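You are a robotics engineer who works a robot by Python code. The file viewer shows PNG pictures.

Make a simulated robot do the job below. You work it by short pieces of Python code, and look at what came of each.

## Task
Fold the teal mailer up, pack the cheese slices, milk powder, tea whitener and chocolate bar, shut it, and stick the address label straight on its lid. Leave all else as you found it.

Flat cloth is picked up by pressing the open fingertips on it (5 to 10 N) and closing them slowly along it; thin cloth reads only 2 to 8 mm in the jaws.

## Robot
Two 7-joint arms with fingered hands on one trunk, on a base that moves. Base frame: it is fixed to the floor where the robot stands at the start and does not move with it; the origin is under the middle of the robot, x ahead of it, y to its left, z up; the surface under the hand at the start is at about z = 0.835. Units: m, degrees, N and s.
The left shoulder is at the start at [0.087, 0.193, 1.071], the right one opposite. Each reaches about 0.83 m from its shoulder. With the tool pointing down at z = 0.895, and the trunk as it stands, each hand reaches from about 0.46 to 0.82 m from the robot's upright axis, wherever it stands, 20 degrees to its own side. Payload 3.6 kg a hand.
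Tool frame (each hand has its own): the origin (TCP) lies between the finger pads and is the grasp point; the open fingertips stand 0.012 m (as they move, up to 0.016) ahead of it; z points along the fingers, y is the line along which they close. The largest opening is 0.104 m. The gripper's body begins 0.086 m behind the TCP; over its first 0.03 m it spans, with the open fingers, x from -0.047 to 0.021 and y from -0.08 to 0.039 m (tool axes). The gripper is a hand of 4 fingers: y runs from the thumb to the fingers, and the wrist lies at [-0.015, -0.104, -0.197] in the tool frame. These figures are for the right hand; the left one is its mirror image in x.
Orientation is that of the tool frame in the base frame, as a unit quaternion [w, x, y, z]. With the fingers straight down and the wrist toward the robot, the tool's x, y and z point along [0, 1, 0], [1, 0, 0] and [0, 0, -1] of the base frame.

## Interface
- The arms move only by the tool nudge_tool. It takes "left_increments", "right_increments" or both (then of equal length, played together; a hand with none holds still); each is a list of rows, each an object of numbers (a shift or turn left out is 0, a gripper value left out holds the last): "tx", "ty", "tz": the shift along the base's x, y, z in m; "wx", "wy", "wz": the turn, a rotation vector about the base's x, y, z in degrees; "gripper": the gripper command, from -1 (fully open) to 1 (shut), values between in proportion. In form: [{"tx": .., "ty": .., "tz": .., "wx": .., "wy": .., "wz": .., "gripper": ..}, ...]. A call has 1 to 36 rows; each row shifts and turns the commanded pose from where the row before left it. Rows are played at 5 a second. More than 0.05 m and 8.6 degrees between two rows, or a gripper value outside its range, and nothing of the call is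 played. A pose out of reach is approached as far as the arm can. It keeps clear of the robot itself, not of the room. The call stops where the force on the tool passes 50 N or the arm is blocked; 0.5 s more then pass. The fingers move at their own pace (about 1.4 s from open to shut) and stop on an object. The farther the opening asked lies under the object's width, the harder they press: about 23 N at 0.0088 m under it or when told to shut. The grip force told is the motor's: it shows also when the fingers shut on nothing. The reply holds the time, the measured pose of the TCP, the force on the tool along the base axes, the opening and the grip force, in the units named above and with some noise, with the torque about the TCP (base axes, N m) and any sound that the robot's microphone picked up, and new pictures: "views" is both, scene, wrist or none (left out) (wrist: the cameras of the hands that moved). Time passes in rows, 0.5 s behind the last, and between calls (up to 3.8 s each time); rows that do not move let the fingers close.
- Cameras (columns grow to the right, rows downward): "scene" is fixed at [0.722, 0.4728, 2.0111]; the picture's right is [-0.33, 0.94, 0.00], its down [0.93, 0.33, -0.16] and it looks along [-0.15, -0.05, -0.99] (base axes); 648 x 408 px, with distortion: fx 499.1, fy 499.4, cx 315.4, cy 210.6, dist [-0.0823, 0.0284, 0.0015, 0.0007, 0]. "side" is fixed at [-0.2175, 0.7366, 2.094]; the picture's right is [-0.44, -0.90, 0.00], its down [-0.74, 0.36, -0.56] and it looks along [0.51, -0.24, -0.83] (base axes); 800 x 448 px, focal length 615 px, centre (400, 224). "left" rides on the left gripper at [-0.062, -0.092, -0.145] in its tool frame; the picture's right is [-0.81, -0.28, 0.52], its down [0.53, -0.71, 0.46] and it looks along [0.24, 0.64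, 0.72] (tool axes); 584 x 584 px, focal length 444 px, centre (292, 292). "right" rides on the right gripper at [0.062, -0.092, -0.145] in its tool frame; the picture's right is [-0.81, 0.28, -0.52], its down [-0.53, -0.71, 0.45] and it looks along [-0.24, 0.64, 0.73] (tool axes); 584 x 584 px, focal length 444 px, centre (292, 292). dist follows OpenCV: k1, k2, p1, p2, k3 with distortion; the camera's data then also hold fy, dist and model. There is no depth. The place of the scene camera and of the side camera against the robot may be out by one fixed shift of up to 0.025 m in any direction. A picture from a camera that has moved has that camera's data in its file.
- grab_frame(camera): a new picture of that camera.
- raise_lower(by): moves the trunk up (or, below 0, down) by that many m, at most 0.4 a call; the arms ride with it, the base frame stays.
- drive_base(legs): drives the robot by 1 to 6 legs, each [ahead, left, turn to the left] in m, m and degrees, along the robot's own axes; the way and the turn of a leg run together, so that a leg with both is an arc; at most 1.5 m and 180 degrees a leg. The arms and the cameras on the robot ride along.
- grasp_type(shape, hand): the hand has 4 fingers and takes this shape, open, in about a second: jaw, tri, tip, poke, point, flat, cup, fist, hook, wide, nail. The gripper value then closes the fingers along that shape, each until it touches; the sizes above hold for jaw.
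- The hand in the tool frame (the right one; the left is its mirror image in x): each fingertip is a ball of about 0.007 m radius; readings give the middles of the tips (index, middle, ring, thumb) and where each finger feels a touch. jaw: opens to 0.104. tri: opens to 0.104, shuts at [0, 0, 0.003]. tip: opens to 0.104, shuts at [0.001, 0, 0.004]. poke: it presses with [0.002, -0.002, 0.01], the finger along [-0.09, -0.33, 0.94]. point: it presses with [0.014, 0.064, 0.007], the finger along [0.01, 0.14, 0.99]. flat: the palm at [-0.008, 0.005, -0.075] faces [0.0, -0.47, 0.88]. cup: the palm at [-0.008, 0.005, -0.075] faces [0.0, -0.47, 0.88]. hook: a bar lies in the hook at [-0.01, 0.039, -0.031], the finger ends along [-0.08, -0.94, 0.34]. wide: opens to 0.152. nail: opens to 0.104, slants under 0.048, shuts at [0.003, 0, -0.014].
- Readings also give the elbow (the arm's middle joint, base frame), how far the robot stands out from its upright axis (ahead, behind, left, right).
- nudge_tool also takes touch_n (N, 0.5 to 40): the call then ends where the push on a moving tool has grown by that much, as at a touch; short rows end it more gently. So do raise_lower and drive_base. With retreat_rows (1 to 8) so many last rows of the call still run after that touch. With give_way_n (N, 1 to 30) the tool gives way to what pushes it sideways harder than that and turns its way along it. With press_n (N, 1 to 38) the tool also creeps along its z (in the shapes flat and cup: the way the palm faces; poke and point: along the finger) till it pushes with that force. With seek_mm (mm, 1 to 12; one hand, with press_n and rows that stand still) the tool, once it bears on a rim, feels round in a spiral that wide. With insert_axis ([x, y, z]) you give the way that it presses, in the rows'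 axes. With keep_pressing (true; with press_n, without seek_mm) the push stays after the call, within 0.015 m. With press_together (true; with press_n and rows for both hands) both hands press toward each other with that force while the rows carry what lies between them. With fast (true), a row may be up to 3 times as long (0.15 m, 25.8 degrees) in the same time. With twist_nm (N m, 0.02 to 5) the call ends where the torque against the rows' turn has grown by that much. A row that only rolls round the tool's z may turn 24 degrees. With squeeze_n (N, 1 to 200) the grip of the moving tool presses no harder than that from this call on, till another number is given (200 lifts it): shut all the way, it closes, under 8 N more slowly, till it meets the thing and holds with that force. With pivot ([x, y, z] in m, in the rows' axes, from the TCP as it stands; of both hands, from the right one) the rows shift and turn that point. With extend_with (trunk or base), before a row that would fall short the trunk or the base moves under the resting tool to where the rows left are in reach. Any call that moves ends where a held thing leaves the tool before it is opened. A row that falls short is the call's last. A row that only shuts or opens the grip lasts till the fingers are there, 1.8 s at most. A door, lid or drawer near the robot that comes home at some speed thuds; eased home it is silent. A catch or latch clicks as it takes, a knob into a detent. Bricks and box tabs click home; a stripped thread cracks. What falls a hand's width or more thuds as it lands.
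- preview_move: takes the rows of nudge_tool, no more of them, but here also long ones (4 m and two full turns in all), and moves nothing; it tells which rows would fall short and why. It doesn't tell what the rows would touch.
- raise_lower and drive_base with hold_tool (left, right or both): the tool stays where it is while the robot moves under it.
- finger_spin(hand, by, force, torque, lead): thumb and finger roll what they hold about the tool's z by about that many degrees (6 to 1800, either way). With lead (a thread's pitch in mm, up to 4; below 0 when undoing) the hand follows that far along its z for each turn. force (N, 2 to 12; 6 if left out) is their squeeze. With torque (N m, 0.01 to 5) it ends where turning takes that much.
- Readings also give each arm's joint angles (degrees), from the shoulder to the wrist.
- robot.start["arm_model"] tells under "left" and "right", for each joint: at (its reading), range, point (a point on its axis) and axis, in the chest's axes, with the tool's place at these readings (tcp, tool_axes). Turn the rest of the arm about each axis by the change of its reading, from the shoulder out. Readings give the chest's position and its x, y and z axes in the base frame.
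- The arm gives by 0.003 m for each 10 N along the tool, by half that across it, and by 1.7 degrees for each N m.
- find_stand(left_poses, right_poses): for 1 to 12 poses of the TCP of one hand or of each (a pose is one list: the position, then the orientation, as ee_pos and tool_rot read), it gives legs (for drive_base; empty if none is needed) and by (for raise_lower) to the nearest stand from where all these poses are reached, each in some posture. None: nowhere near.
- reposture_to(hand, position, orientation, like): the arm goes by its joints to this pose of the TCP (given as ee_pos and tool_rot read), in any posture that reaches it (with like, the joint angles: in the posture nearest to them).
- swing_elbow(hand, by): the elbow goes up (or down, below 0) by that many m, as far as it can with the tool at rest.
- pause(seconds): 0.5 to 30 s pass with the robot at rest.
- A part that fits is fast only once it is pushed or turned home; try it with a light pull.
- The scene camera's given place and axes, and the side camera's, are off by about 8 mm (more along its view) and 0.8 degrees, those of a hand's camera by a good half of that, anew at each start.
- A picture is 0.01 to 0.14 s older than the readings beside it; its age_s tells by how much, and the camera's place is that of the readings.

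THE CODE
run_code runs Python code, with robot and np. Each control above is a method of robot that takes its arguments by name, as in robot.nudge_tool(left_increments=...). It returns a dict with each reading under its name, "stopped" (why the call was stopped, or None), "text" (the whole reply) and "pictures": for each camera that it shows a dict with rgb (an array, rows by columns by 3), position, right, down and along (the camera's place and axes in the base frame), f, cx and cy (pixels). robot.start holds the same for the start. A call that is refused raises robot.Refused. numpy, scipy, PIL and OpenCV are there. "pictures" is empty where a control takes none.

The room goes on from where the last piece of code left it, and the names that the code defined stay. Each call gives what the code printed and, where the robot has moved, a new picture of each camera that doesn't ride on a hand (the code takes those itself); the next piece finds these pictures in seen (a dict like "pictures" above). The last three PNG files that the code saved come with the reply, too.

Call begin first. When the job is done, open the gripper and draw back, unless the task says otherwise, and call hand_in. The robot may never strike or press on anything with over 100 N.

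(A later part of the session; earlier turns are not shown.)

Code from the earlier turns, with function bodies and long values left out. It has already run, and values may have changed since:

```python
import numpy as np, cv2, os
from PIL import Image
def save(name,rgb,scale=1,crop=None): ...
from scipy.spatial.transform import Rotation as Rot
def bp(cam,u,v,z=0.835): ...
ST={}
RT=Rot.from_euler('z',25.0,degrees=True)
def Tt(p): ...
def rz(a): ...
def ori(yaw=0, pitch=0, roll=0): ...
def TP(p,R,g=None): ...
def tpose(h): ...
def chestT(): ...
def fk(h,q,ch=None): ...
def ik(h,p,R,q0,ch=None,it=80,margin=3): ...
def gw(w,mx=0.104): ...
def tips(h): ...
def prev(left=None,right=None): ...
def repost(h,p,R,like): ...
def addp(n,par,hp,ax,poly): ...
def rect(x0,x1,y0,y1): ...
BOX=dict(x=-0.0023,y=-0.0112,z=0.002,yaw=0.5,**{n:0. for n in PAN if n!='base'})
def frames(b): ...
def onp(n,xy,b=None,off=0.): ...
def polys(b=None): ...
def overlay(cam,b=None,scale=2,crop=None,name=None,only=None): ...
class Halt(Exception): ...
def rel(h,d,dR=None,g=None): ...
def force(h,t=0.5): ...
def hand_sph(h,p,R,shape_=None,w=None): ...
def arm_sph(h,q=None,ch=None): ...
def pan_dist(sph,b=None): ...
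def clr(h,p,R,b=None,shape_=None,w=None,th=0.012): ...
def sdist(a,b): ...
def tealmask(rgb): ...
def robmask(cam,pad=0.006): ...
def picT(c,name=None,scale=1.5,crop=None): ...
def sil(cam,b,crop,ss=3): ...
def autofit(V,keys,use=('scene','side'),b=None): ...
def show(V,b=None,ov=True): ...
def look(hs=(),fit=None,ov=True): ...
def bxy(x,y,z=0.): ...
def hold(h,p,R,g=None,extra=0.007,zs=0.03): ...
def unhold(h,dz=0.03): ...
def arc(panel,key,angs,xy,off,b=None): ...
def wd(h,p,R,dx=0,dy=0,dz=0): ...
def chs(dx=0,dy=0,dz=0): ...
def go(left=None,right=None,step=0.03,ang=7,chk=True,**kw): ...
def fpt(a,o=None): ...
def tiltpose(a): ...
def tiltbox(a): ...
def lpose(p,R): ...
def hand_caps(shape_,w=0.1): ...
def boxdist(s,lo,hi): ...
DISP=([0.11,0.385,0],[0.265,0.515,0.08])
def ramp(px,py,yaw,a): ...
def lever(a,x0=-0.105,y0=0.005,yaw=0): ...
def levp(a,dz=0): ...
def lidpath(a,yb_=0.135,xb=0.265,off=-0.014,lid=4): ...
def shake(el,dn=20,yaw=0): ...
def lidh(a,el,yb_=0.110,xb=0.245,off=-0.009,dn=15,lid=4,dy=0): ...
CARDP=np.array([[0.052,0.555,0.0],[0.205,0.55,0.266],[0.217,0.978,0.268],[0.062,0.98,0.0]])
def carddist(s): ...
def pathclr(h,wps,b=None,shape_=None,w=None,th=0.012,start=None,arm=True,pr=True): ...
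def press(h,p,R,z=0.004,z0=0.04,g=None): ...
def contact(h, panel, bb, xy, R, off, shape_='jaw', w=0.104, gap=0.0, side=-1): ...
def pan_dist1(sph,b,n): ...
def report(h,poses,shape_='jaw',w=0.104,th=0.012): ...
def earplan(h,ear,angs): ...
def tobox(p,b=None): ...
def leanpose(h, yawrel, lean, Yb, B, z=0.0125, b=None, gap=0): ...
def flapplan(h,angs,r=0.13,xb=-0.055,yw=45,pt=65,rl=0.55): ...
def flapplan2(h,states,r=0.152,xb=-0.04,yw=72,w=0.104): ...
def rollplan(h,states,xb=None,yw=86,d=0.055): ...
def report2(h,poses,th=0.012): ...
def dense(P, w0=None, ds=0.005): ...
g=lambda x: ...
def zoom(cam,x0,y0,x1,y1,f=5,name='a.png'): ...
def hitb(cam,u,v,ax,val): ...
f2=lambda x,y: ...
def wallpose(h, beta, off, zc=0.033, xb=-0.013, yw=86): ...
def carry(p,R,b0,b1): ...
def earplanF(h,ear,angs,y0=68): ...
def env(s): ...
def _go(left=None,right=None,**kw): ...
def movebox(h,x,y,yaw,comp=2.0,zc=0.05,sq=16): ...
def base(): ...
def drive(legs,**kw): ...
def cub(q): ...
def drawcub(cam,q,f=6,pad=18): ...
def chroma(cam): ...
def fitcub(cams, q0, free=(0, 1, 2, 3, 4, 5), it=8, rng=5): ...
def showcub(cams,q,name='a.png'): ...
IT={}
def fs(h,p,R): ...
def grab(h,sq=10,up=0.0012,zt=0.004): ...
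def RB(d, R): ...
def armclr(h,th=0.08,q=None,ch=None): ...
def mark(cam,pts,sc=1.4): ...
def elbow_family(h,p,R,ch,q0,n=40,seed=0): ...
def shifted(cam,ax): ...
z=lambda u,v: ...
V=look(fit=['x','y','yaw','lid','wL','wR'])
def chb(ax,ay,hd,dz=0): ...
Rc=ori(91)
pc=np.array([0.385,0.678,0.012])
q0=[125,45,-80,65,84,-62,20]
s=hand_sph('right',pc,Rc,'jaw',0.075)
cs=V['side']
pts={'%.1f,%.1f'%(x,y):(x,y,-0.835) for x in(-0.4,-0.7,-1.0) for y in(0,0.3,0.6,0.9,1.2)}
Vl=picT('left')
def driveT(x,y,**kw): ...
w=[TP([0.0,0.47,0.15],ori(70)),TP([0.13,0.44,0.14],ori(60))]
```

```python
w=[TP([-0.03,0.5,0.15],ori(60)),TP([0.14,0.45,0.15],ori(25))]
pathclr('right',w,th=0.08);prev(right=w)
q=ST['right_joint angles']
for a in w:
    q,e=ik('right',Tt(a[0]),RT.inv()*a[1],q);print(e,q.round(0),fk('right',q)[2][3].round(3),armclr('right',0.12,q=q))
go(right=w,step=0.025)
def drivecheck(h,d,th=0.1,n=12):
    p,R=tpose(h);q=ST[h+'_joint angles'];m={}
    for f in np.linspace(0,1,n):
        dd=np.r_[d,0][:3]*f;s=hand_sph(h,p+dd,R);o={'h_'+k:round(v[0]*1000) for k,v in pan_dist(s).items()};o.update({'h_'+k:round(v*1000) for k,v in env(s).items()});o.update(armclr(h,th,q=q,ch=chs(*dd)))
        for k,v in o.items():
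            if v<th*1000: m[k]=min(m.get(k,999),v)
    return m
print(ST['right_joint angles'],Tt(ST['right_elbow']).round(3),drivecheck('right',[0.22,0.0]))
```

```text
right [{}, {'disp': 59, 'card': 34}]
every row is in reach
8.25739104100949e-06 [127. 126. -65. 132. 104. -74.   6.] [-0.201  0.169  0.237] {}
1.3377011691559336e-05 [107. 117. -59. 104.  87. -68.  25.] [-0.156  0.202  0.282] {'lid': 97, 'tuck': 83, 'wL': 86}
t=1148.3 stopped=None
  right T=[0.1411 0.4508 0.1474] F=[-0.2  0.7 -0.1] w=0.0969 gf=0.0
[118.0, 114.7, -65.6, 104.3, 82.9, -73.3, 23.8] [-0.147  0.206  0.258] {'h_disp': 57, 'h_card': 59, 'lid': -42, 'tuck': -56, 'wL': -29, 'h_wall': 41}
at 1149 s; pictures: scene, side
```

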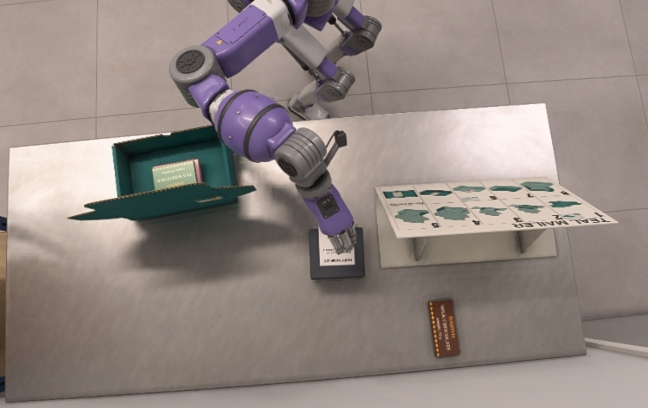

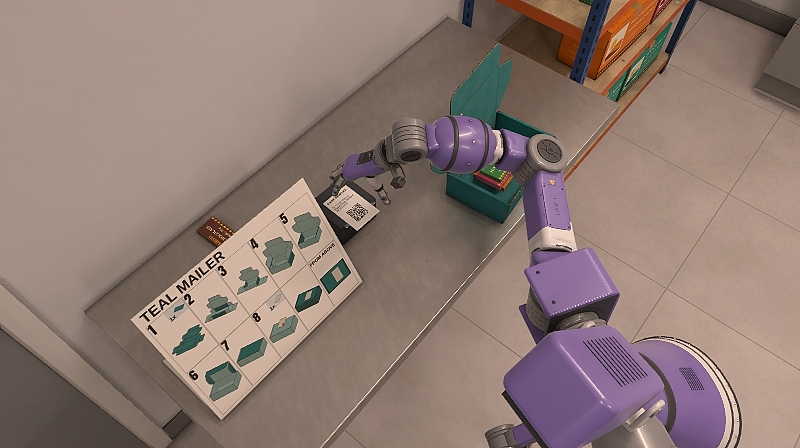

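```python
def simseq(h,states,q=None,th=0.1,n=5,w=None):
    b,hd=base();p,R=tpose(h);q=q or ST[h+'_joint angles'];prv=(np.array(b),p,R)
    for bb,pp,RR in states:
        bb=np.array(bb);pp=np.array(pp,float);m={}
        for f in np.linspace(0,1,n+1)[1:]:
            b1=prv[0]+(bb-prv[0])*f;p1=prv[1]+(pp-prv[1])*f;R1=Rot.from_rotvec((RR*prv[2].inv()).as_rotvec()*f)*prv[2]
            ch=chb(b1[0],b1[1],hd);q,e=ik(h,p1,R1,q,ch,it=20)
            s=hand_sph(h,p1,R1,None,w);o={'h_'+k:round(v[0]*1000) for k,v in pan_dist(s).items()};o.update({'h_'+k:round(v*1000) for k,v in env(s).items()});o.update(armclr(h,th,q=q,ch=ch))
            for k,v in o.items():
                if v<th*1000: m[k]=min(m.get(k,999),v)
        pts=fk(h,q,ch)[2];print(bb,pp,round(e,4),q.round(0),pts[3].round(2),round(np.linalg.norm(pts[5]-pts[1]),3),m);prv=(bb,pp,RR)
S=[((-0.55,0.483),(0.28,0.45,0.15),ori(25)),((-0.47,0.53),(0.36,0.497,0.15),ori(25)),((-0.43,0.53),(0.36,0.497,0.15),ori(25)),((-0.43,0.53),(0.365,0.54,0.12),ori(55)),((-0.38,0.53),(0.365,0.54,0.12),ori(55)),((-0.38,0.53),(0.375,0.63,0.09),ori(82)),((-0.345,0.53),(0.375,0.63,0.09),ori(82)),((-0.345,0.53),(0.38,0.678,0.012),ori(90))]
simseq('right',S,w=0.08)
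```

```text
[-0.55   0.483] [0.28 0.45 0.15] 0.0 [109.  90. -49.  60.  77. -75.  -0.] [-0.06  0.3   0.25] 0.549 {'h_disp': 57, 'h_card': 62, 'lid': 66, 'tuck': 57, 'wL': 40}
[-0.47  0.53] [0.36  0.497 0.15 ] 0.0 [106.  90. -46.  60.  77. -75.  -0.] [0.02 0.35 0.25] 0.549 {'h_disp': 60, 'h_card': 39, 'lid': 80, 'tuck': 80, 'wL': 31, 'h_wall': 49, 'card': 79}
[-0.43  0.53] [0.36  0.497 0.15 ] 0.0 [ 99. 101. -50.  76.  85. -70.   9.] [0.03 0.31 0.27] 0.51 {'h_wall': 49, 'h_disp': 78, 'h_card': 41, 'lid': 45, 'tuck': 48, 'wL': 15, 'card': 82}
[-0.43  0.53] [0.365 0.54  0.12 ] 0.0 [101.  91. -48.  60.  99. -73. -29.] [0.05 0.35 0.24] 0.548 {'h_wall': 47, 'h_disp': 73, 'h_card': 40, 'lid': 47, 'tuck': 50, 'wL': 7, 'card': 75}
[-0.38  0.53] [0.365 0.54  0.12 ] 0.0 [101. 103. -57.  79. 106. -65. -21.] [0.07 0.3  0.26] 0.499 {'h_wall': 49, 'h_disp': 74, 'h_card': 51, 'lid': 30, 'tuck': 31, 'wL': 0, 'card': 79}
[-0.38  0.53] [0.375 0.63  0.09 ] 0.0 [104.  81. -52.  59. 106. -79. -48.] [0.12 0.39 0.23] 0.55 {'h_wall': 50, 'h_disp': 77, 'h_card': 51, 'lid': 43, 'tuck': 46, 'wL': 0, 'wall': 53, 'card': 36, 'disp': 90}
[-0.345  0.53 ] [0.375 0.63  0.09 ] 0.0 [ 96.  89. -51.  74. 111. -72. -42.] [0.14 0.36 0.24] 0.516 {'h_wall': 55, 'h_card': 73, 'wL': 42, 'wall': 53, 'disp': 91, 'card': 41}
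[-0.345  0.53 ] [0.38  0.678 0.012] 0.0 [ 88.  78. -47.  65. 109. -69. -53.] [0.16 0.4  0.2 ] 0.538 {'h_wall': 47, 'h_card': 81, 'wL': 47, 'wall': 33, 'disp': 62, 'card': 46, 'h_disp': 97}
at 1149 s; pictures: none, as the robot has not moved
```

```python
S=[((-0.55,0.57),(0.141,0.451,0.147),ori(25)),((-0.55,0.60),(0.141,0.451,0.147),ori(25)),((-0.55,0.60),(0.27,0.46,0.15),ori(20)),((-0.45,0.61),(0.37,0.47,0.15),ori(20)),((-0.43,0.61),(0.37,0.47,0.15),ori(20)),((-0.43,0.61),(0.375,0.55,0.13),ori(45)),((-0.40,0.57),(0.375,0.55,0.13),ori(45)),((-0.40,0.57),(0.375,0.61,0.10),ori(70)),((-0.355,0.53),(0.375,0.61,0.10),ori(70)),((-0.355,0.53),(0.38,0.678,0.05),ori(90)),((-0.355,0.53),(0.38,0.678,0.012),ori(90))]
simseq('right',S,w=0.08)
```

```text
[-0.55  0.57] [0.141 0.451 0.147] 0.0 [119. 124. -68.  99.  90. -70.   9.] [-0.19  0.26  0.26] 0.434 {'h_disp': 56, 'h_card': 60, 'lid': 96, 'tuck': 86, 'wL': 81}
[-0.55  0.6 ] [0.141 0.451 0.147] 0.0001 [122. 126. -69.  96.  91. -72.   4.] [-0.2   0.29  0.25] 0.445 {'h_disp': 56, 'h_card': 60, 'wL': 90}
[-0.55  0.6 ] [0.27 0.46 0.15] 0.0 [108. 101. -54.  58.  86. -72.  -6.] [-0.1   0.37  0.26] 0.554 {'h_disp': 57, 'h_card': 61, 'wL': 75}
[-0.45  0.61] [0.37 0.47 0.15] 0.0 [103. 102. -52.  58.  88. -70.  -6.] [0.   0.38 0.26] 0.554 {'h_disp': 60, 'h_card': 45, 'wL': 69, 'h_wall': 40, 'card': 87}
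[-0.43  0.61] [0.37 0.47 0.15] 0.0 [103. 108. -56.  66.  92. -68.  -2.] [0.   0.36 0.27] 0.535 {'h_wall': 40, 'h_disp': 83, 'h_card': 59, 'wL': 59, 'card': 88}
[-0.43  0.61] [0.375 0.55  0.13 ] 0.0 [105.  97. -54.  58.  99. -72. -27.] [0.04 0.4  0.25] 0.553 {'h_wall': 36, 'h_disp': 81, 'h_card': 40, 'wL': 57, 'card': 48}
[-0.4   0.57] [0.375 0.55  0.13 ] 0.0 [103. 101. -57.  73.  99. -68. -15.] [0.06 0.35 0.26] 0.517 {'h_wall': 36, 'h_disp': 83, 'h_card': 40, 'wL': 20, 'card': 52, 'lid': 73, 'tuck': 77}
[-0.4   0.57] [0.375 0.61  0.1  ] 0.0 [104.  88. -55.  60. 106. -75. -43.] [0.09 0.4  0.24] 0.55 {'h_wall': 37, 'h_disp': 83, 'h_card': 40, 'lid': 81, 'tuck': 85, 'wL': 23, 'card': 32, 'wall': 75}
[-0.355  0.53 ] [0.375 0.61  0.1  ] 0.0 [101.  94. -56.  78. 107. -68. -30.] [0.12 0.34 0.25] 0.504 {'h_wall': 47, 'h_card': 55, 'wL': 24, 'wall': 75, 'card': 38, 'lid': 75, 'tuck': 79}
[-0.355  0.53 ] [0.38  0.678 0.05 ] 0.0 [ 99.  77. -52.  61. 107. -76. -53.] [0.16 0.42 0.21] 0.547 {'h_wall': 47, 'h_card': 63, 'lid': 90, 'tuck': 94, 'wL': 33, 'wall': 33, 'card': 32, 'disp': 73}
[-0.355  0.53 ] [0.38  0.678 0.012] 0.0 [ 88.  76. -44.  61. 107. -72. -55.] [0.15 0.42 0.19] 0.548 {'h_wall': 47, 'wL': 87, 'wall': 33, 'disp': 57, 'card': 34, 'h_disp': 97}
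at 1149 s; pictures: none, as the robot has not moved
```

```python
def st(h='right'): print('  ',tpose(h)[0].round(3),np.round(ST[h+'_joint angles']),'elbow',Tt(ST[h+'_elbow']).round(3),armclr(h,0.08))
driveT(-0.55,0.60,hold_tool='right');st()
go(right=TP([0.275,0.46,0.15],ori(20),gw(0.075)),step=0.02,quiet=True);st()
print(drivecheck('right',[0.095,0.01]))
driveT(-0.455,0.61,touch_n=4);st()
V=look(('right',),ov=False)
```

```text
stopped None base (array([-0.54647124,  0.59587784]), 58.0) ['stands out: [0.361, 0.284, 0.533, 0.73]']
   [0.141 0.45  0.148] [122. 126. -69.  96.  91. -72.   3.] elbow [-0.201  0.288  0.249] {'h_disp': 57, 'h_card': 59}
  !! right off by [-0.0025 -0.0016  0.0031], 0.3 deg
   [0.273 0.458 0.153] [114.  99. -56.  56.  82. -74.  -7.] elbow [-0.093  0.379  0.256] {'wL': 77, 'h_disp': 63, 'h_card': 64}
{'h_disp': 63, 'h_card': 48, 'wL': 69, 'h_wall': 43, 'card': 86}
stopped None base (array([-0.45845433,  0.60834871]), 57.8) ['stands out: [0.381, 0.285, 0.533, 0.84]']
   [0.364 0.473 0.153] [114. 100. -56.  56.  82. -74.  -7.] elbow [0.003 0.39  0.253] {'wL': 73, 'h_wall': 47, 'h_card': 54}
at 1159 s; pictures: scene, side, fixed.png, hands.png
```

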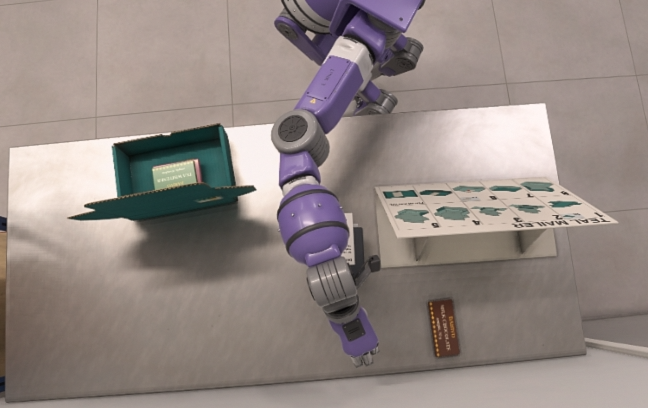

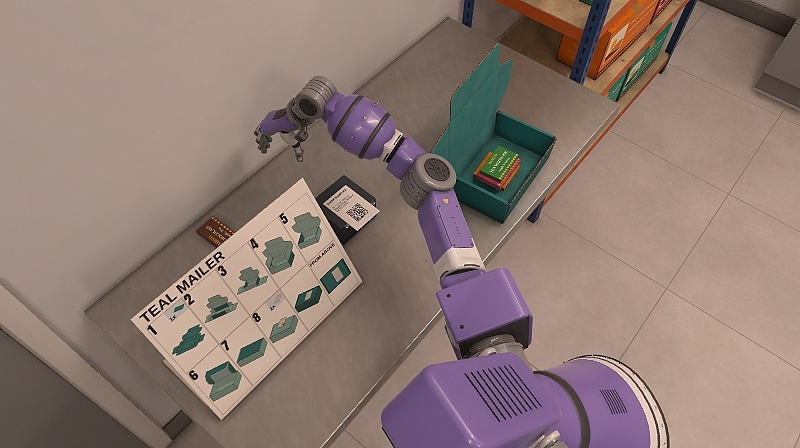

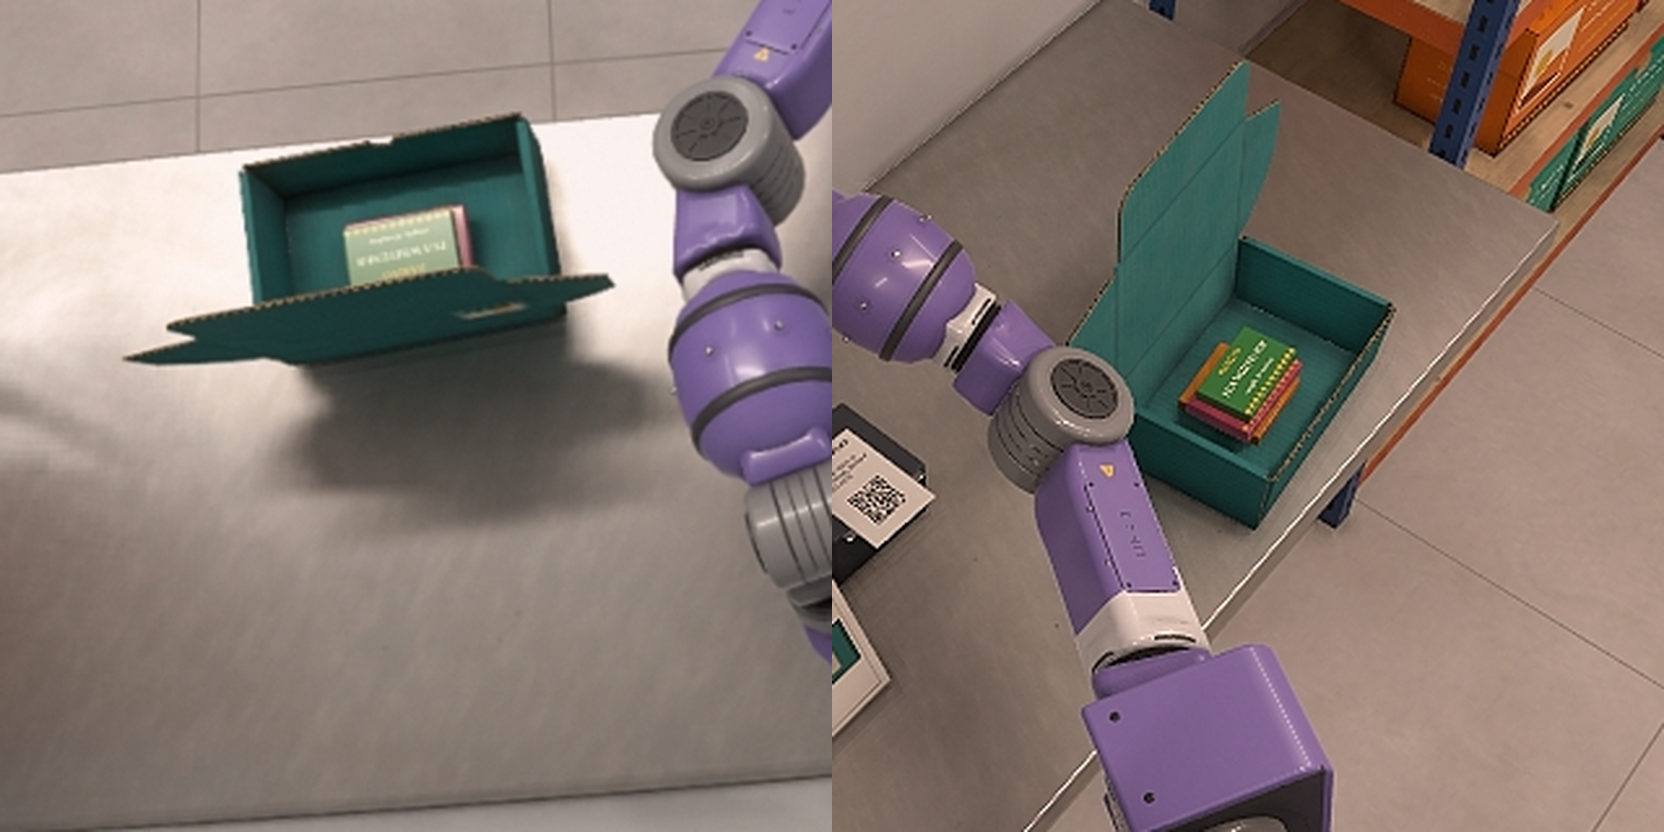

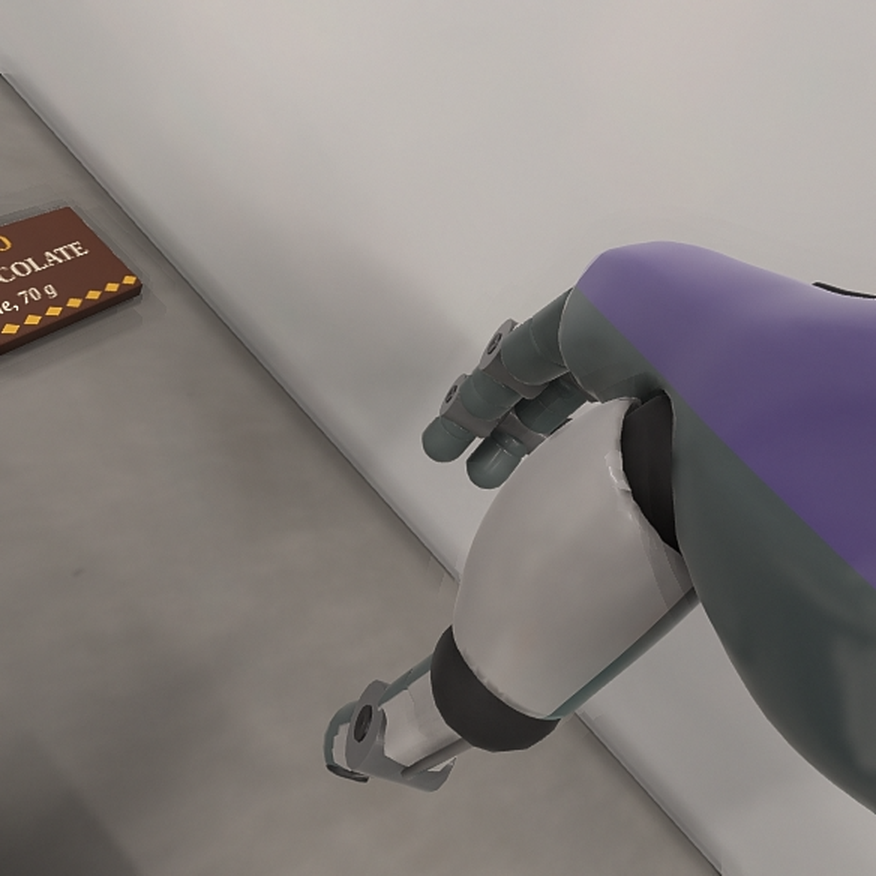

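```python
def safe(h='right',mn=12):
    c=armclr(h,0.08);st(h)
    if c and min(c.values())<mn: raise Halt()
driveT(-0.43,0.60,hold_tool='right');safe()
go(right=TP([0.375,0.53,0.13],ori(45)),step=0.015,ang=5,quiet=True);safe()
driveT(-0.41,0.58,hold_tool='right');safe()
go(right=TP([0.375,0.585,0.11],ori(62)),step=0.015,ang=5,quiet=True);safe()
driveT(-0.385,0.56,hold_tool='right');safe()
go(right=TP([0.375,0.62,0.085],ori(78)),step=0.015,ang=5,quiet=True);safe()
Vc=picT('right');showcub([Vc],IT['choc']);save('b.png',Vc['rgb'],1.5)
```

```text
stopped None base (array([-0.43168966,  0.60138503]), 57.7) ['stands out: [0.372, 0.285, 0.533, 0.811]']
   [0.364 0.473 0.152] [114. 106. -61.  69.  86. -72.   0.] elbow [0.004 0.357 0.261] {'wL': 47, 'h_wall': 47, 'h_card': 54}
   [0.375 0.532 0.13 ] [116.  97. -61.  56.  97. -74. -29.] elbow [0.038 0.401 0.249] {'wL': 61, 'card': 60, 'h_wall': 37, 'h_card': 49}
stopped None base (array([-0.41278619,  0.57921932]), 57.599999999999994) ['stands out: [0.447, 0.285, 0.533, 0.743]']
   [0.375 0.531 0.129] [114. 101. -64.  67.  99. -71. -21.] elbow [0.048 0.36  0.253] {'wL': 26, 'card': 72, 'h_wall': 37, 'h_card': 49}
   [0.375 0.587 0.112] [114.  92. -64.  60. 105. -74. -38.] elbow [0.072 0.397 0.242] {'wL': 54, 'card': 39, 'h_wall': 42, 'h_card': 48}
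stopped None base (array([-0.38639944,  0.56316349]), 57.599999999999994) ['stands out: [0.498, 0.285, 0.532, 0.701]']
   [0.375 0.586 0.111] [112.  97. -65.  72. 106. -70. -30.] elbow [0.084 0.36  0.249] {'wL': 24, 'card': 54, 'h_wall': 43, 'h_card': 47}
   [0.374 0.62  0.085] [111.  89. -66.  62. 112. -75. -49.] elbow [0.107 0.393 0.237] {'wL': 60, 'wall': 60, 'card': 34, 'h_wall': 54, 'h_card': 69}
at 1168 s; pictures: scene, side, a.png, b.png
```

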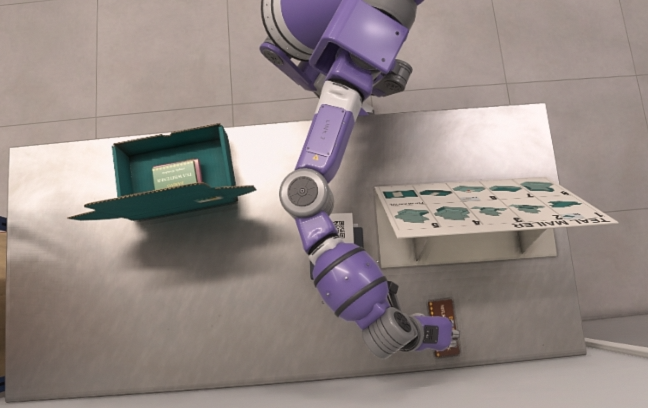

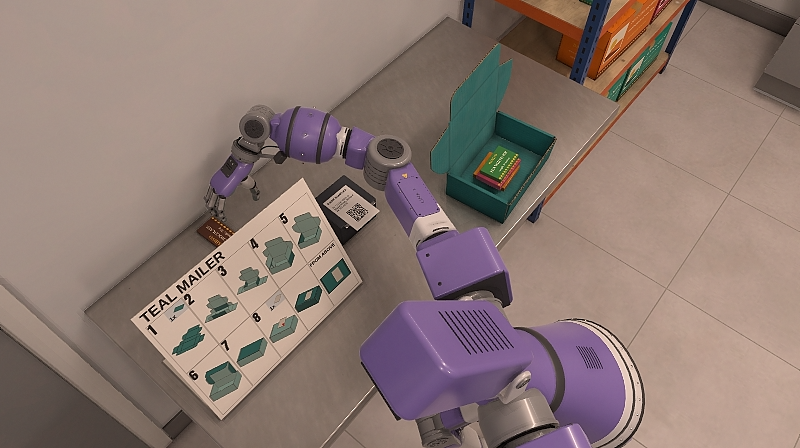

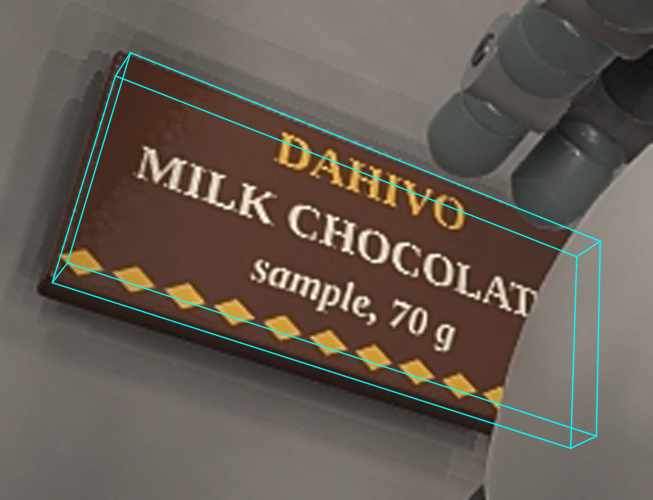

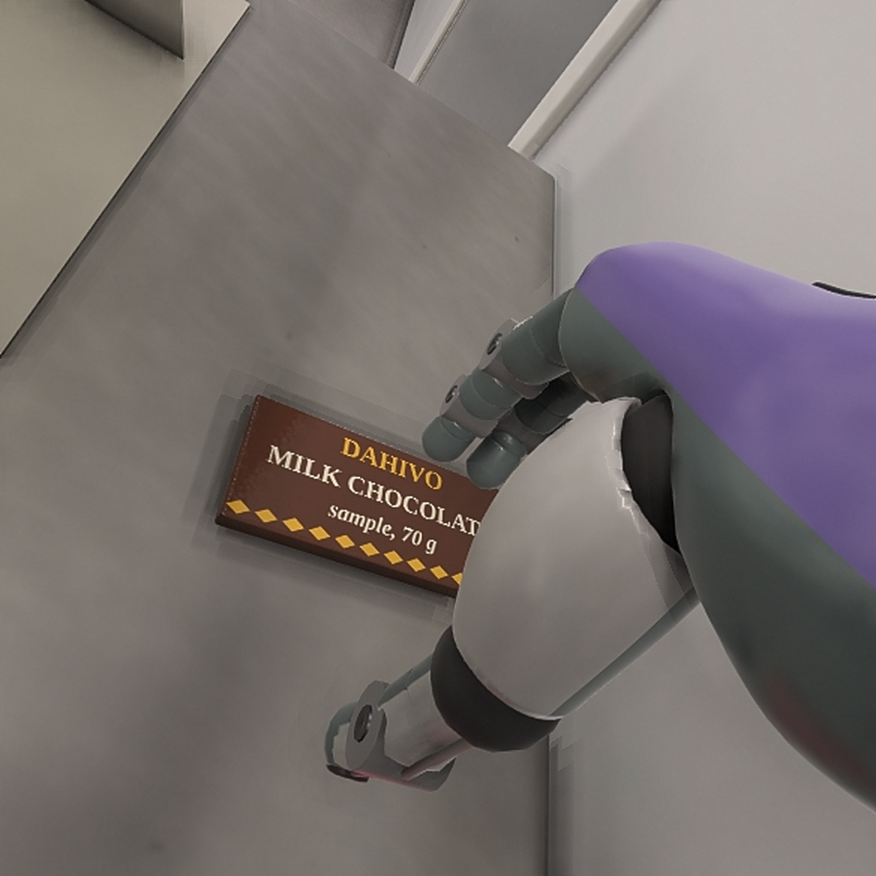

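```python
for nm,uv,h in[('nl bot',(215,523),0.001),('edge bot',(453,595),0.001),('nl top',(224,509),0.011),('fl top',(257,395),0.011),('far edge top',(420,446),0.011)]:
    print(nm,bp(Vc,uv[0]/1.5,uv[1]/1.5,z=h).round(4))
driveT(-0.365,0.54,hold_tool='right');safe()
go(right=TP([0.378,0.65,0.06],ori(86)),step=0.015,ang=5,quiet=True);safe()
driveT(-0.345,0.52,hold_tool='right');safe()
go(right=TP([0.383,0.675,0.035],ori(91)),step=0.012,ang=5,quiet=True,touch_n=3);safe()
IT['choc']=np.array([0.393,0.676,1,0.126,0.056,0.01])
Vc=picT('right');showcub([Vc],IT['choc']);save('b.png',Vc['rgb'],1.5)
```

```text
nl bot [0.3315 0.648  0.001 ]
edge bot [0.4337 0.6513 0.001 ]
nl top [0.3315 0.6494 0.011 ]
fl top [0.3298 0.7009 0.011 ]
far edge top [0.4039 0.7096 0.011 ]
stopped None base (array([-0.36430044,  0.54193512]), 58.099999999999994) ['stands out: [0.535, 0.285, 0.533, 0.69]']
   [0.374 0.62  0.086] [109.  91. -66.  71. 112. -71. -43.] elbow [0.124 0.365 0.239] {'wL': 41, 'wall': 61, 'card': 50, 'h_wall': 54, 'h_card': 69}
   [0.379 0.651 0.058] [108.  84. -66.  63. 114. -72. -52.] elbow [0.14  0.398 0.228] {'wL': 72, 'wall': 41, 'card': 35, 'h_wall': 53}
stopped None base (array([-0.34669584,  0.5198234 ]), 57.5) ['stands out: [0.573, 0.285, 0.533, 0.669]']
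   [0.378 0.651 0.059] [107.  85. -66.  70. 112. -69. -46.] elbow [0.155 0.373 0.227] {'wL': 54, 'wall': 41, 'card': 51, 'h_wall': 53}
   [0.383 0.674 0.036] [106.  79. -66.  64. 113. -70. -54.] elbow [0.165 0.403 0.218] {'wL': 79, 'wall': 27, 'card': 45, 'h_wall': 41}
at 1173 s; pictures: scene, side, a.png, b.png
```

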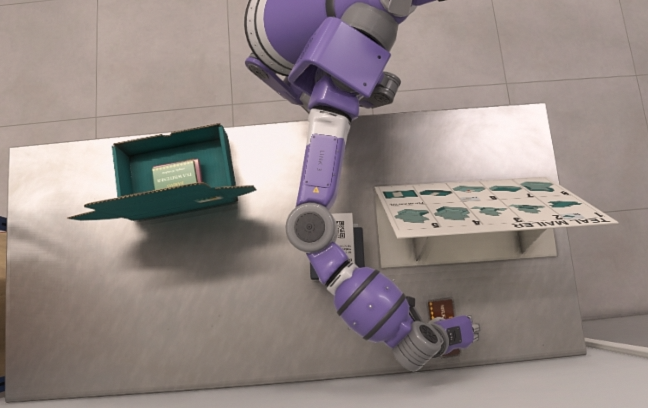

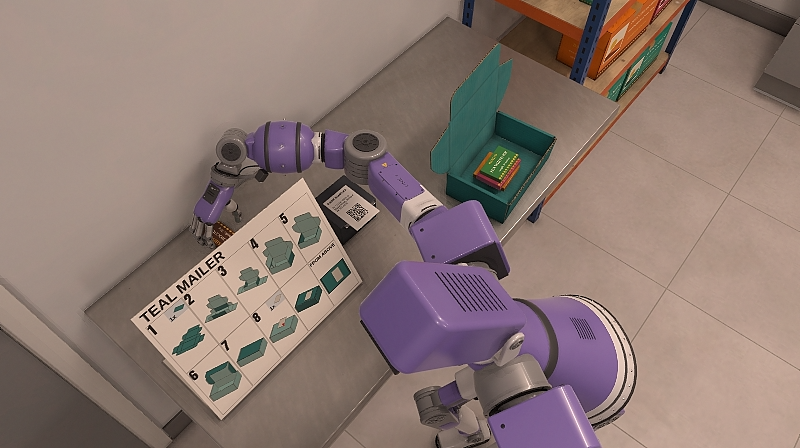

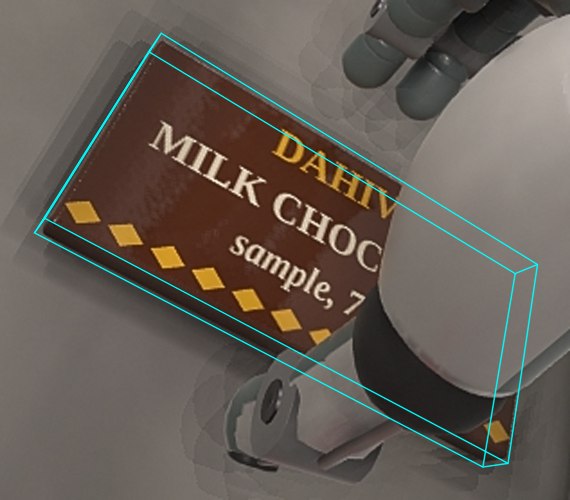

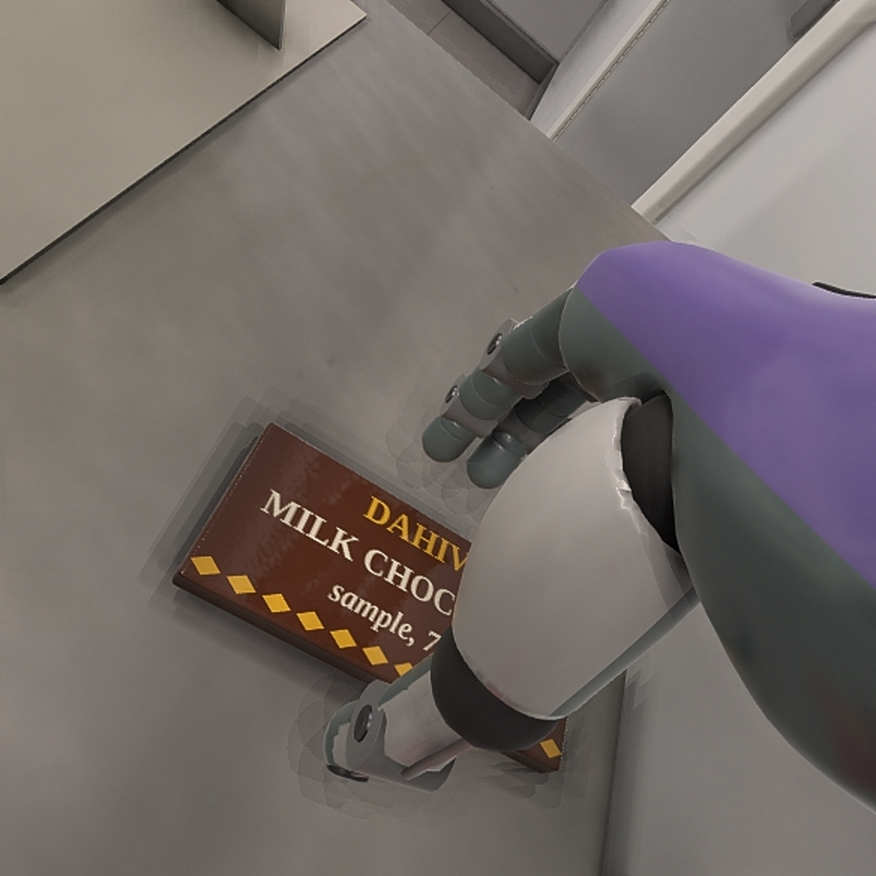

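```python
go(right=TP([0.386,0.676,0.025],ori(91.5),gw(0.069)),step=0.005,still=2,quiet=True)
grab('right',sq=10,up=0.0004,zt=0.004)
print(tips('right').round(4)); zt_ch=tpose('right')[0][2]
go(right=rel('right',[-0.001,0,0.015]),step=0.004)
safe()
Vc=picT('right');save('b.png',Vc['rgb'],1.5)
```

```text
t=1176.5 stopped=stopped in row 7 (right hand): the force on the tool changed by as much as was asked; the commanded pose now lies on the row's line, as far along as the tool got
  right T=[0.386  0.6758 0.0117] F=[0.2 0.1 0. ] w=0.0689 gf=0.1
  # stopped in row 7 (right hand): the force on the tool changed by as much as was asked; the commanded pose now lies on the row's line, as far along as the tool got
tips z [0.0079 0.0079 0.012  0.0082]
t=1179.0 stopped=None
  right T=[0.3859 0.6761 0.0119] F=[-0.1  0.1  0.5] w=0.0500 gf=9.9
  # right_touch: [[0.0052, 0.0275, 0.0037], [-0.0113, 0.0283, 0.0042], [-0.0279, 0.0272, 0.0011], [0.0, -0.0285, 0.0032]]
tips z [0.0081 0.0076 0.0115 0.0088]
[[0.3795 0.7089 0.0081]
 [0.3964 0.7096 0.0076]
 [0.4126 0.7089 0.0115]
 [0.3862 0.6446 0.0088]]
t=1180.2 stopped=None
  right T=[0.3847 0.6751 0.0275] F=[-0.  -0.5  0.3] w=0.0497 gf=9.9
  # right_touch: [[0.0057, 0.0281, 0.0046], [-0.011, 0.0278, 0.004], [-0.0277, 0.0272, 0.0022], [-0.0002, -0.0271, 0.0024]]
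   [0.385 0.675 0.028] [104.  78. -65.  62. 114. -70. -55.] elbow [0.167 0.403 0.213] {'wall': 25, 'disp': 78, 'card': 47, 'h_wall': 39}
at 1180 s; pictures: scene, side, b.png
```

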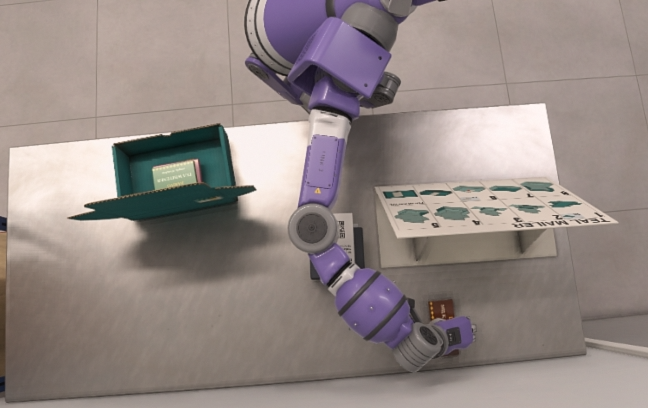

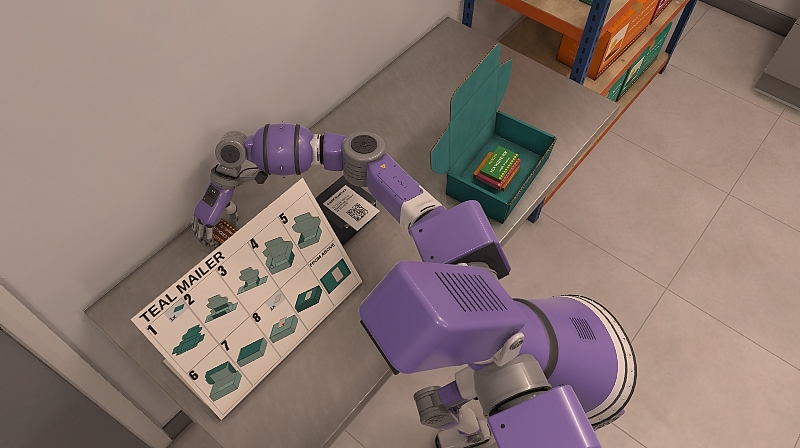

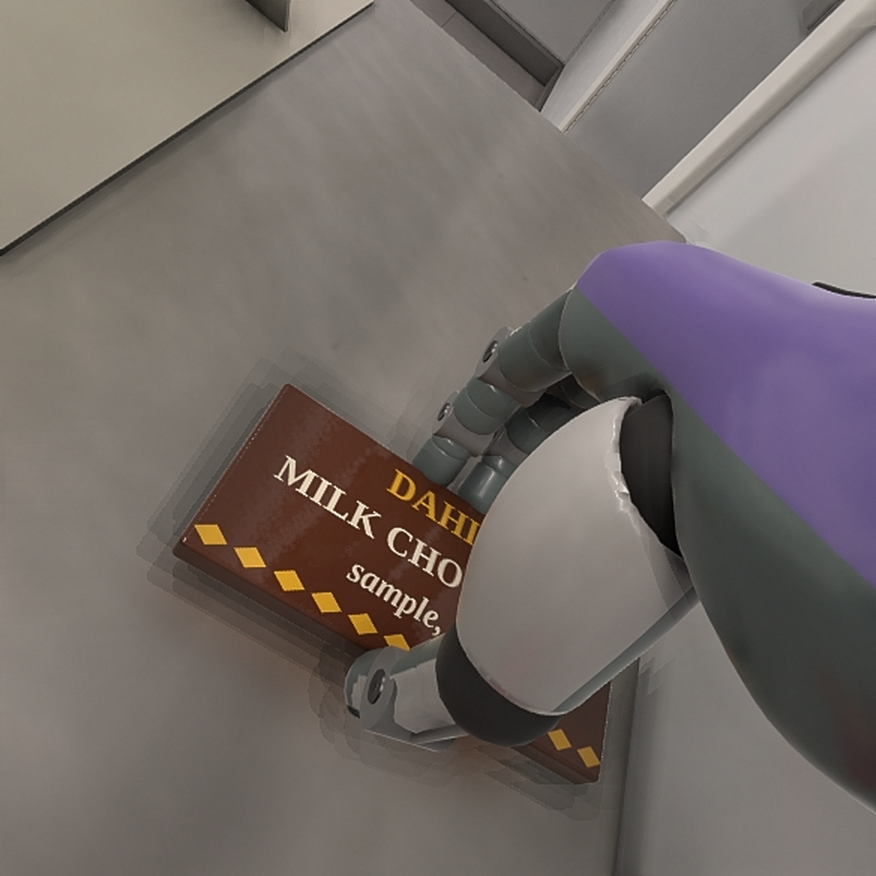

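```python
def held(w0,tol=0.004):
    if abs(ST['right_grip_width']-w0)>tol: print('grip changed',ST['right_grip_width']);raise Halt()
go(right=TP([0.376,0.651,0.058],ori(86)),step=0.01,ang=4,quiet=True);safe();held(0.0497)
driveT(-0.365,0.54,hold_tool='right');safe();held(0.0497)
go(right=TP([0.374,0.62,0.08],ori(78)),step=0.012,ang=5,quiet=True);safe();held(0.0497)
driveT(-0.39,0.563,hold_tool='right');safe()
go(right=TP([0.375,0.586,0.10],ori(62)),step=0.012,ang=5,quiet=True);safe();held(0.0497)
driveT(-0.415,0.58,hold_tool='right');safe()
go(right=TP([0.375,0.531,0.125],ori(45)),step=0.012,ang=5,quiet=True);safe();held(0.0497)
driveT(-0.44,0.60,hold_tool='right');safe()
go(right=TP([0.37,0.462,0.135],ori(18)),step=0.012,ang=5);safe();held(0.0497)
Vc=picT('right');save('b.png',Vc['rgb'],1.2)
print(drivecheck('right',[-0.25,0.0]))
```

```text
[0.376 0.651 0.059] [104.  85. -63.  72. 112. -69. -46.] elbow [0.153 0.369 0.229] {'wL': 52, 'wall': 44, 'card': 51, 'h_wall': 56}
stopped None base (array([-0.36018541,  0.5386922 ]), 57.7) ['stands out: [0.559, 0.285, 0.533, 0.689]']
   [0.377 0.648 0.058] [104.  84. -62.  65. 113. -72. -52.] elbow [0.139 0.395 0.226] {'wL': 68, 'wall': 45, 'card': 36, 'h_wall': 55}
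   [0.373 0.622 0.08 ] [104.  91. -62.  72. 112. -70. -42.] elbow [0.123 0.36  0.24 ] {'wL': 39, 'wall': 63, 'card': 50, 'h_wall': 55, 'h_card': 69}
stopped None base (array([-0.38994479,  0.56029287]), 57.7) ['stands out: [0.528, 0.285, 0.533, 0.721]']
   [0.374 0.622 0.08 ] [105.  87. -59.  60. 111. -75. -50.] elbow [0.104 0.403 0.232] {'wL': 64, 'wall': 61, 'card': 31, 'h_wall': 54, 'h_card': 70}
   [0.376 0.586 0.1  ] [103.  96. -60.  70. 108. -68. -33.] elbow [0.084 0.362 0.25 ] {'wL': 27, 'card': 52, 'h_wall': 46, 'h_card': 50}
stopped None base (array([-0.41465328,  0.58042097]), 57.7) ['stands out: [0.492, 0.285, 0.532, 0.742]']
   [0.376 0.584 0.099] [104.  92. -57.  58. 107. -72. -40.] elbow [0.071 0.403 0.244] {'wL': 57, 'card': 38, 'h_wall': 46, 'h_card': 50}
   [0.373 0.532 0.126] [102. 101. -56.  66. 103. -68. -23.] elbow [0.042 0.364 0.262] {'wL': 36, 'card': 71, 'h_wall': 45, 'h_card': 46}
stopped None base (array([-0.44220797,  0.60320034]), 57.8) ['stands out: [0.441, 0.285, 0.532, 0.778]']
   [0.375 0.531 0.125] [103.  95. -50.  52.  99. -74. -31.] elbow [0.032 0.407 0.253] {'wL': 71, 'card': 57, 'h_wall': 43, 'h_card': 49}
t=1193.2 stopped=None
  right T=[0.3705 0.4635 0.1356] F=[ 0.4 -0.5 -0.4] w=0.0492 gf=10.2
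  # right_touch: [[0.0058, 0.027, 0.0037], [-0.0101, 0.0279, 0.0033], [-0.0272, 0.0274, 0.0033], [0.0005, -0.0266, 0.0022]]
   [0.37  0.463 0.136] [ 98. 107. -57.  64.  94. -64.  -2.] elbow [-0.     0.361  0.279] {'wL': 63, 'h_wall': 50, 'h_card': 58}
{'h_wall': 50, 'h_disp': 44, 'h_card': 38, 'wL': 63, 'card': 92}
at 1193 s; pictures: scene, side, b.png
```

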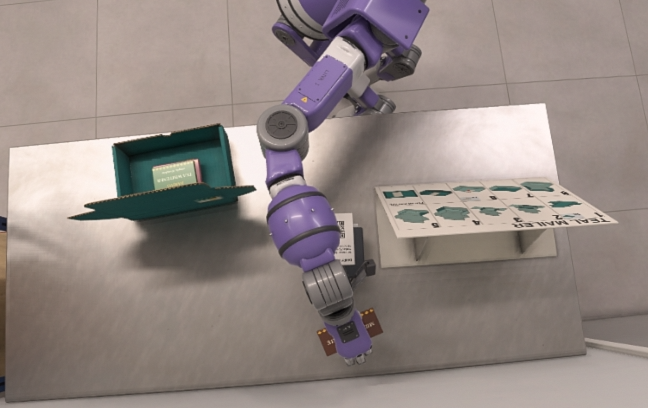

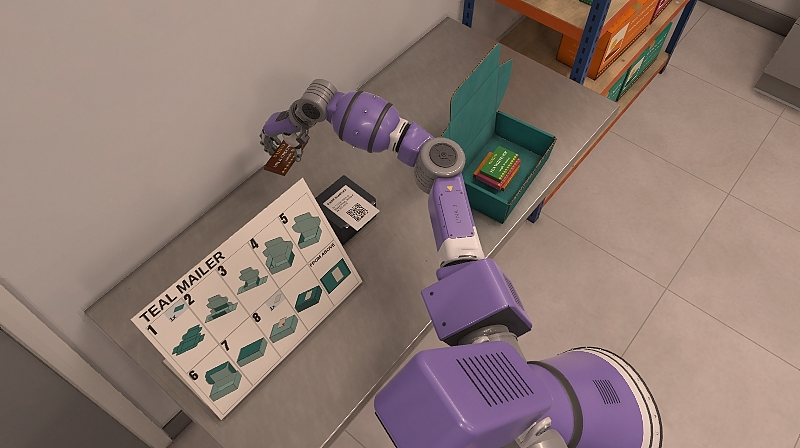

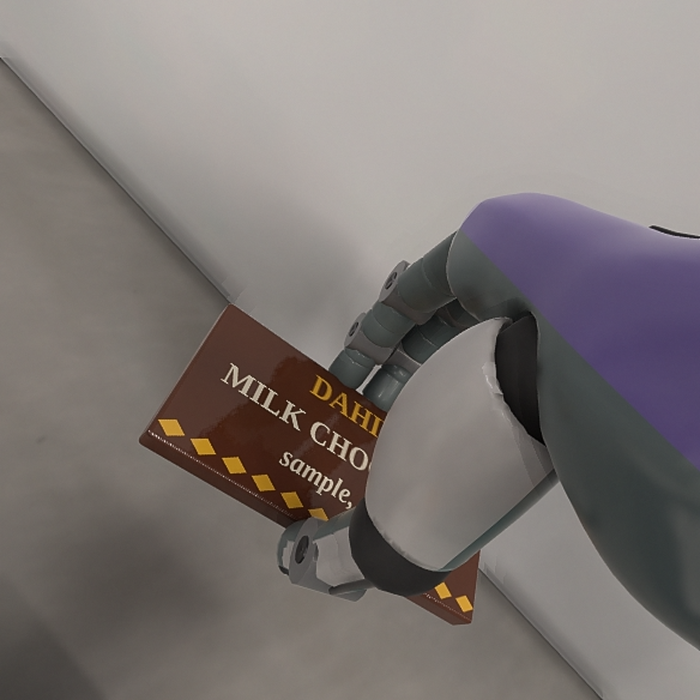

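```python
driveT(-0.57,0.588,touch_n=5);safe();held(0.049)
w=[TP([0.12,0.445,0.14],ori(22)),TP([-0.04,0.46,0.14],ori(40))]
pathclr('right',w,th=0.06)
go(right=w,step=0.02,quiet=True);safe();held(0.049)
drive([[0,0,-base()[1]]],hold_tool='right');safe();held(0.049)
print(tpose('right')[0],tpose('left')[0])
```

```text
stopped None base (array([-0.57002426,  0.59008945]), 57.7) ['stands out: [0.369, 0.285, 0.533, 0.827]']
   [0.242 0.45  0.136] [ 98. 108. -57.  64.  94. -64.  -1.] elbow [-0.131  0.348  0.278] {'wL': 77, 'h_disp': 45, 'h_card': 79}
right [{'disp': 45}, {'disp': 49}]
   [-0.04   0.46   0.142] [135. 147. -67. 126. 102. -81.  -2.] elbow [-0.327  0.25   0.2  ] {}
stopped None base (array([-0.56662157,  0.58508228]), -0.1999999999999993) ['stands out: [0.599, 0.285, 0.533, 0.499]']
   [-0.04   0.46   0.142] [127.  54. -73. 112.  86. -72.  20.] elbow [-0.275  0.158  0.251] {}
[-0.04011632  0.45961636  0.1416    ] [-0.27722097  0.94731465  0.1387    ]
at 1209 s; pictures: scene, side
```

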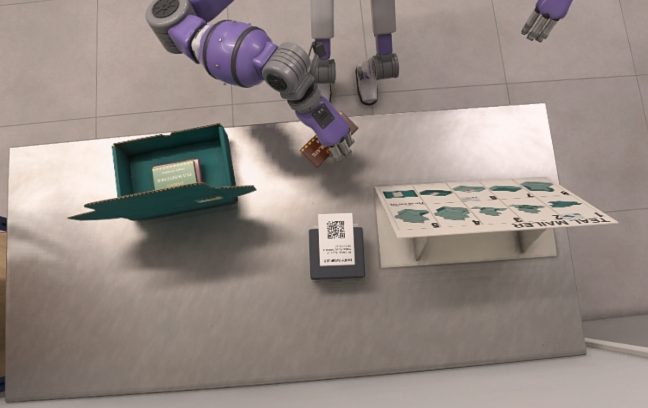

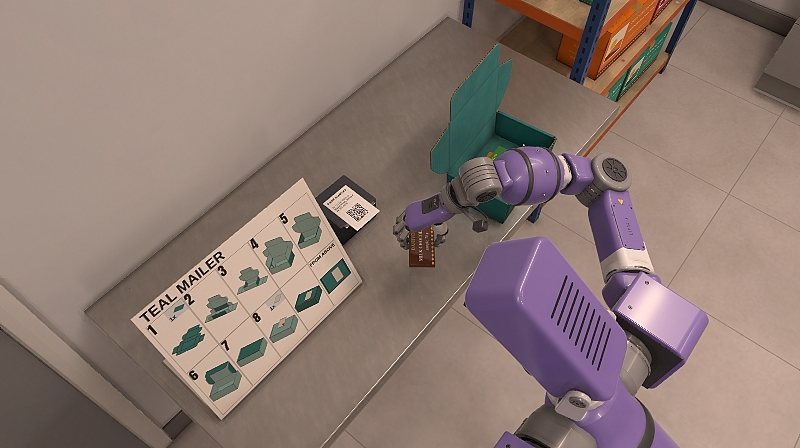

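```python
Rf=ori(BOX['yaw']);pf=bxy(0.004,0,0.06)+Rf.apply([0.0075,0,0])
go(right=TP([-0.05,0.50,0.135],Rf),step=0.02,ang=5,quiet=True);held(0.049)
b,hd=base();dy=pf[1]-0.50
print(drivecheck('right',[0,dy]))
driveT(b[0],b[1]+dy);safe();held(0.049)
w=[TP([pf[0],pf[1],0.12],Rf),TP(pf+[0,0,0.012],Rf)]
pathclr('right',w,th=0.04,w=0.066)
go(right=w,step=0.015,quiet=True);held(0.049)
r=go(right=TP(pf-[0,0,0.012],Rf),step=0.003,touch_n=2.0)
print(tips('right').round(4))
V=look(('right',),ov=False)
```

```text
{'h_wL': 58, 'h_lid': 58, 'h_tuck': 72, 'h_eFL': 44, 'h_eBL': 47, 'h_sL': 39, 'h_tL': 39, 'h_iL': 39, 'h_F': 46, 'h_B': 78}
stopped None base (array([-0.56741026,  0.18657893]), -0.6999999999999993) ['stands out: [0.586, 0.284, 0.533, 0.451]']
   [-0.052  0.093  0.134] [131.  43. -78. 120.  67. -89.  69.] elbow [-0.239 -0.201  0.269] {'h_F': 43, 'h_lid': 76}
right [{'lid': 27}, {'B': 24, 'lid': 24}]
t=1218.4 stopped=stopped in row 5 (right hand): the force on the tool changed by as much as was asked; the commanded pose now lies on the row's line, as far along as the tool got
  right T=[-0.0097  0.1003  0.063 ] F=[-0.6  1.1  1.8] w=0.0493 gf=10.1
  # right_touch: [[0.0053, 0.0277, 0.0044], [-0.0105, 0.0291, 0.0042], [-0.0264, 0.0276, 0.0057], [-0.0003, -0.0268, 0.0022]]
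  # stopped in row 5 (right hand): the force on the tool changed by as much as was asked; the commanded pose now lies on the row's line, as far along as the tool got
[[ 0.0231  0.1105  0.0585]
 [ 0.0242  0.0925  0.0584]
 [ 0.0236  0.0757  0.0622]
 [-0.0432  0.0971  0.0601]]
at 1218 s; pictures: scene, side, fixed.png, hands.png
```

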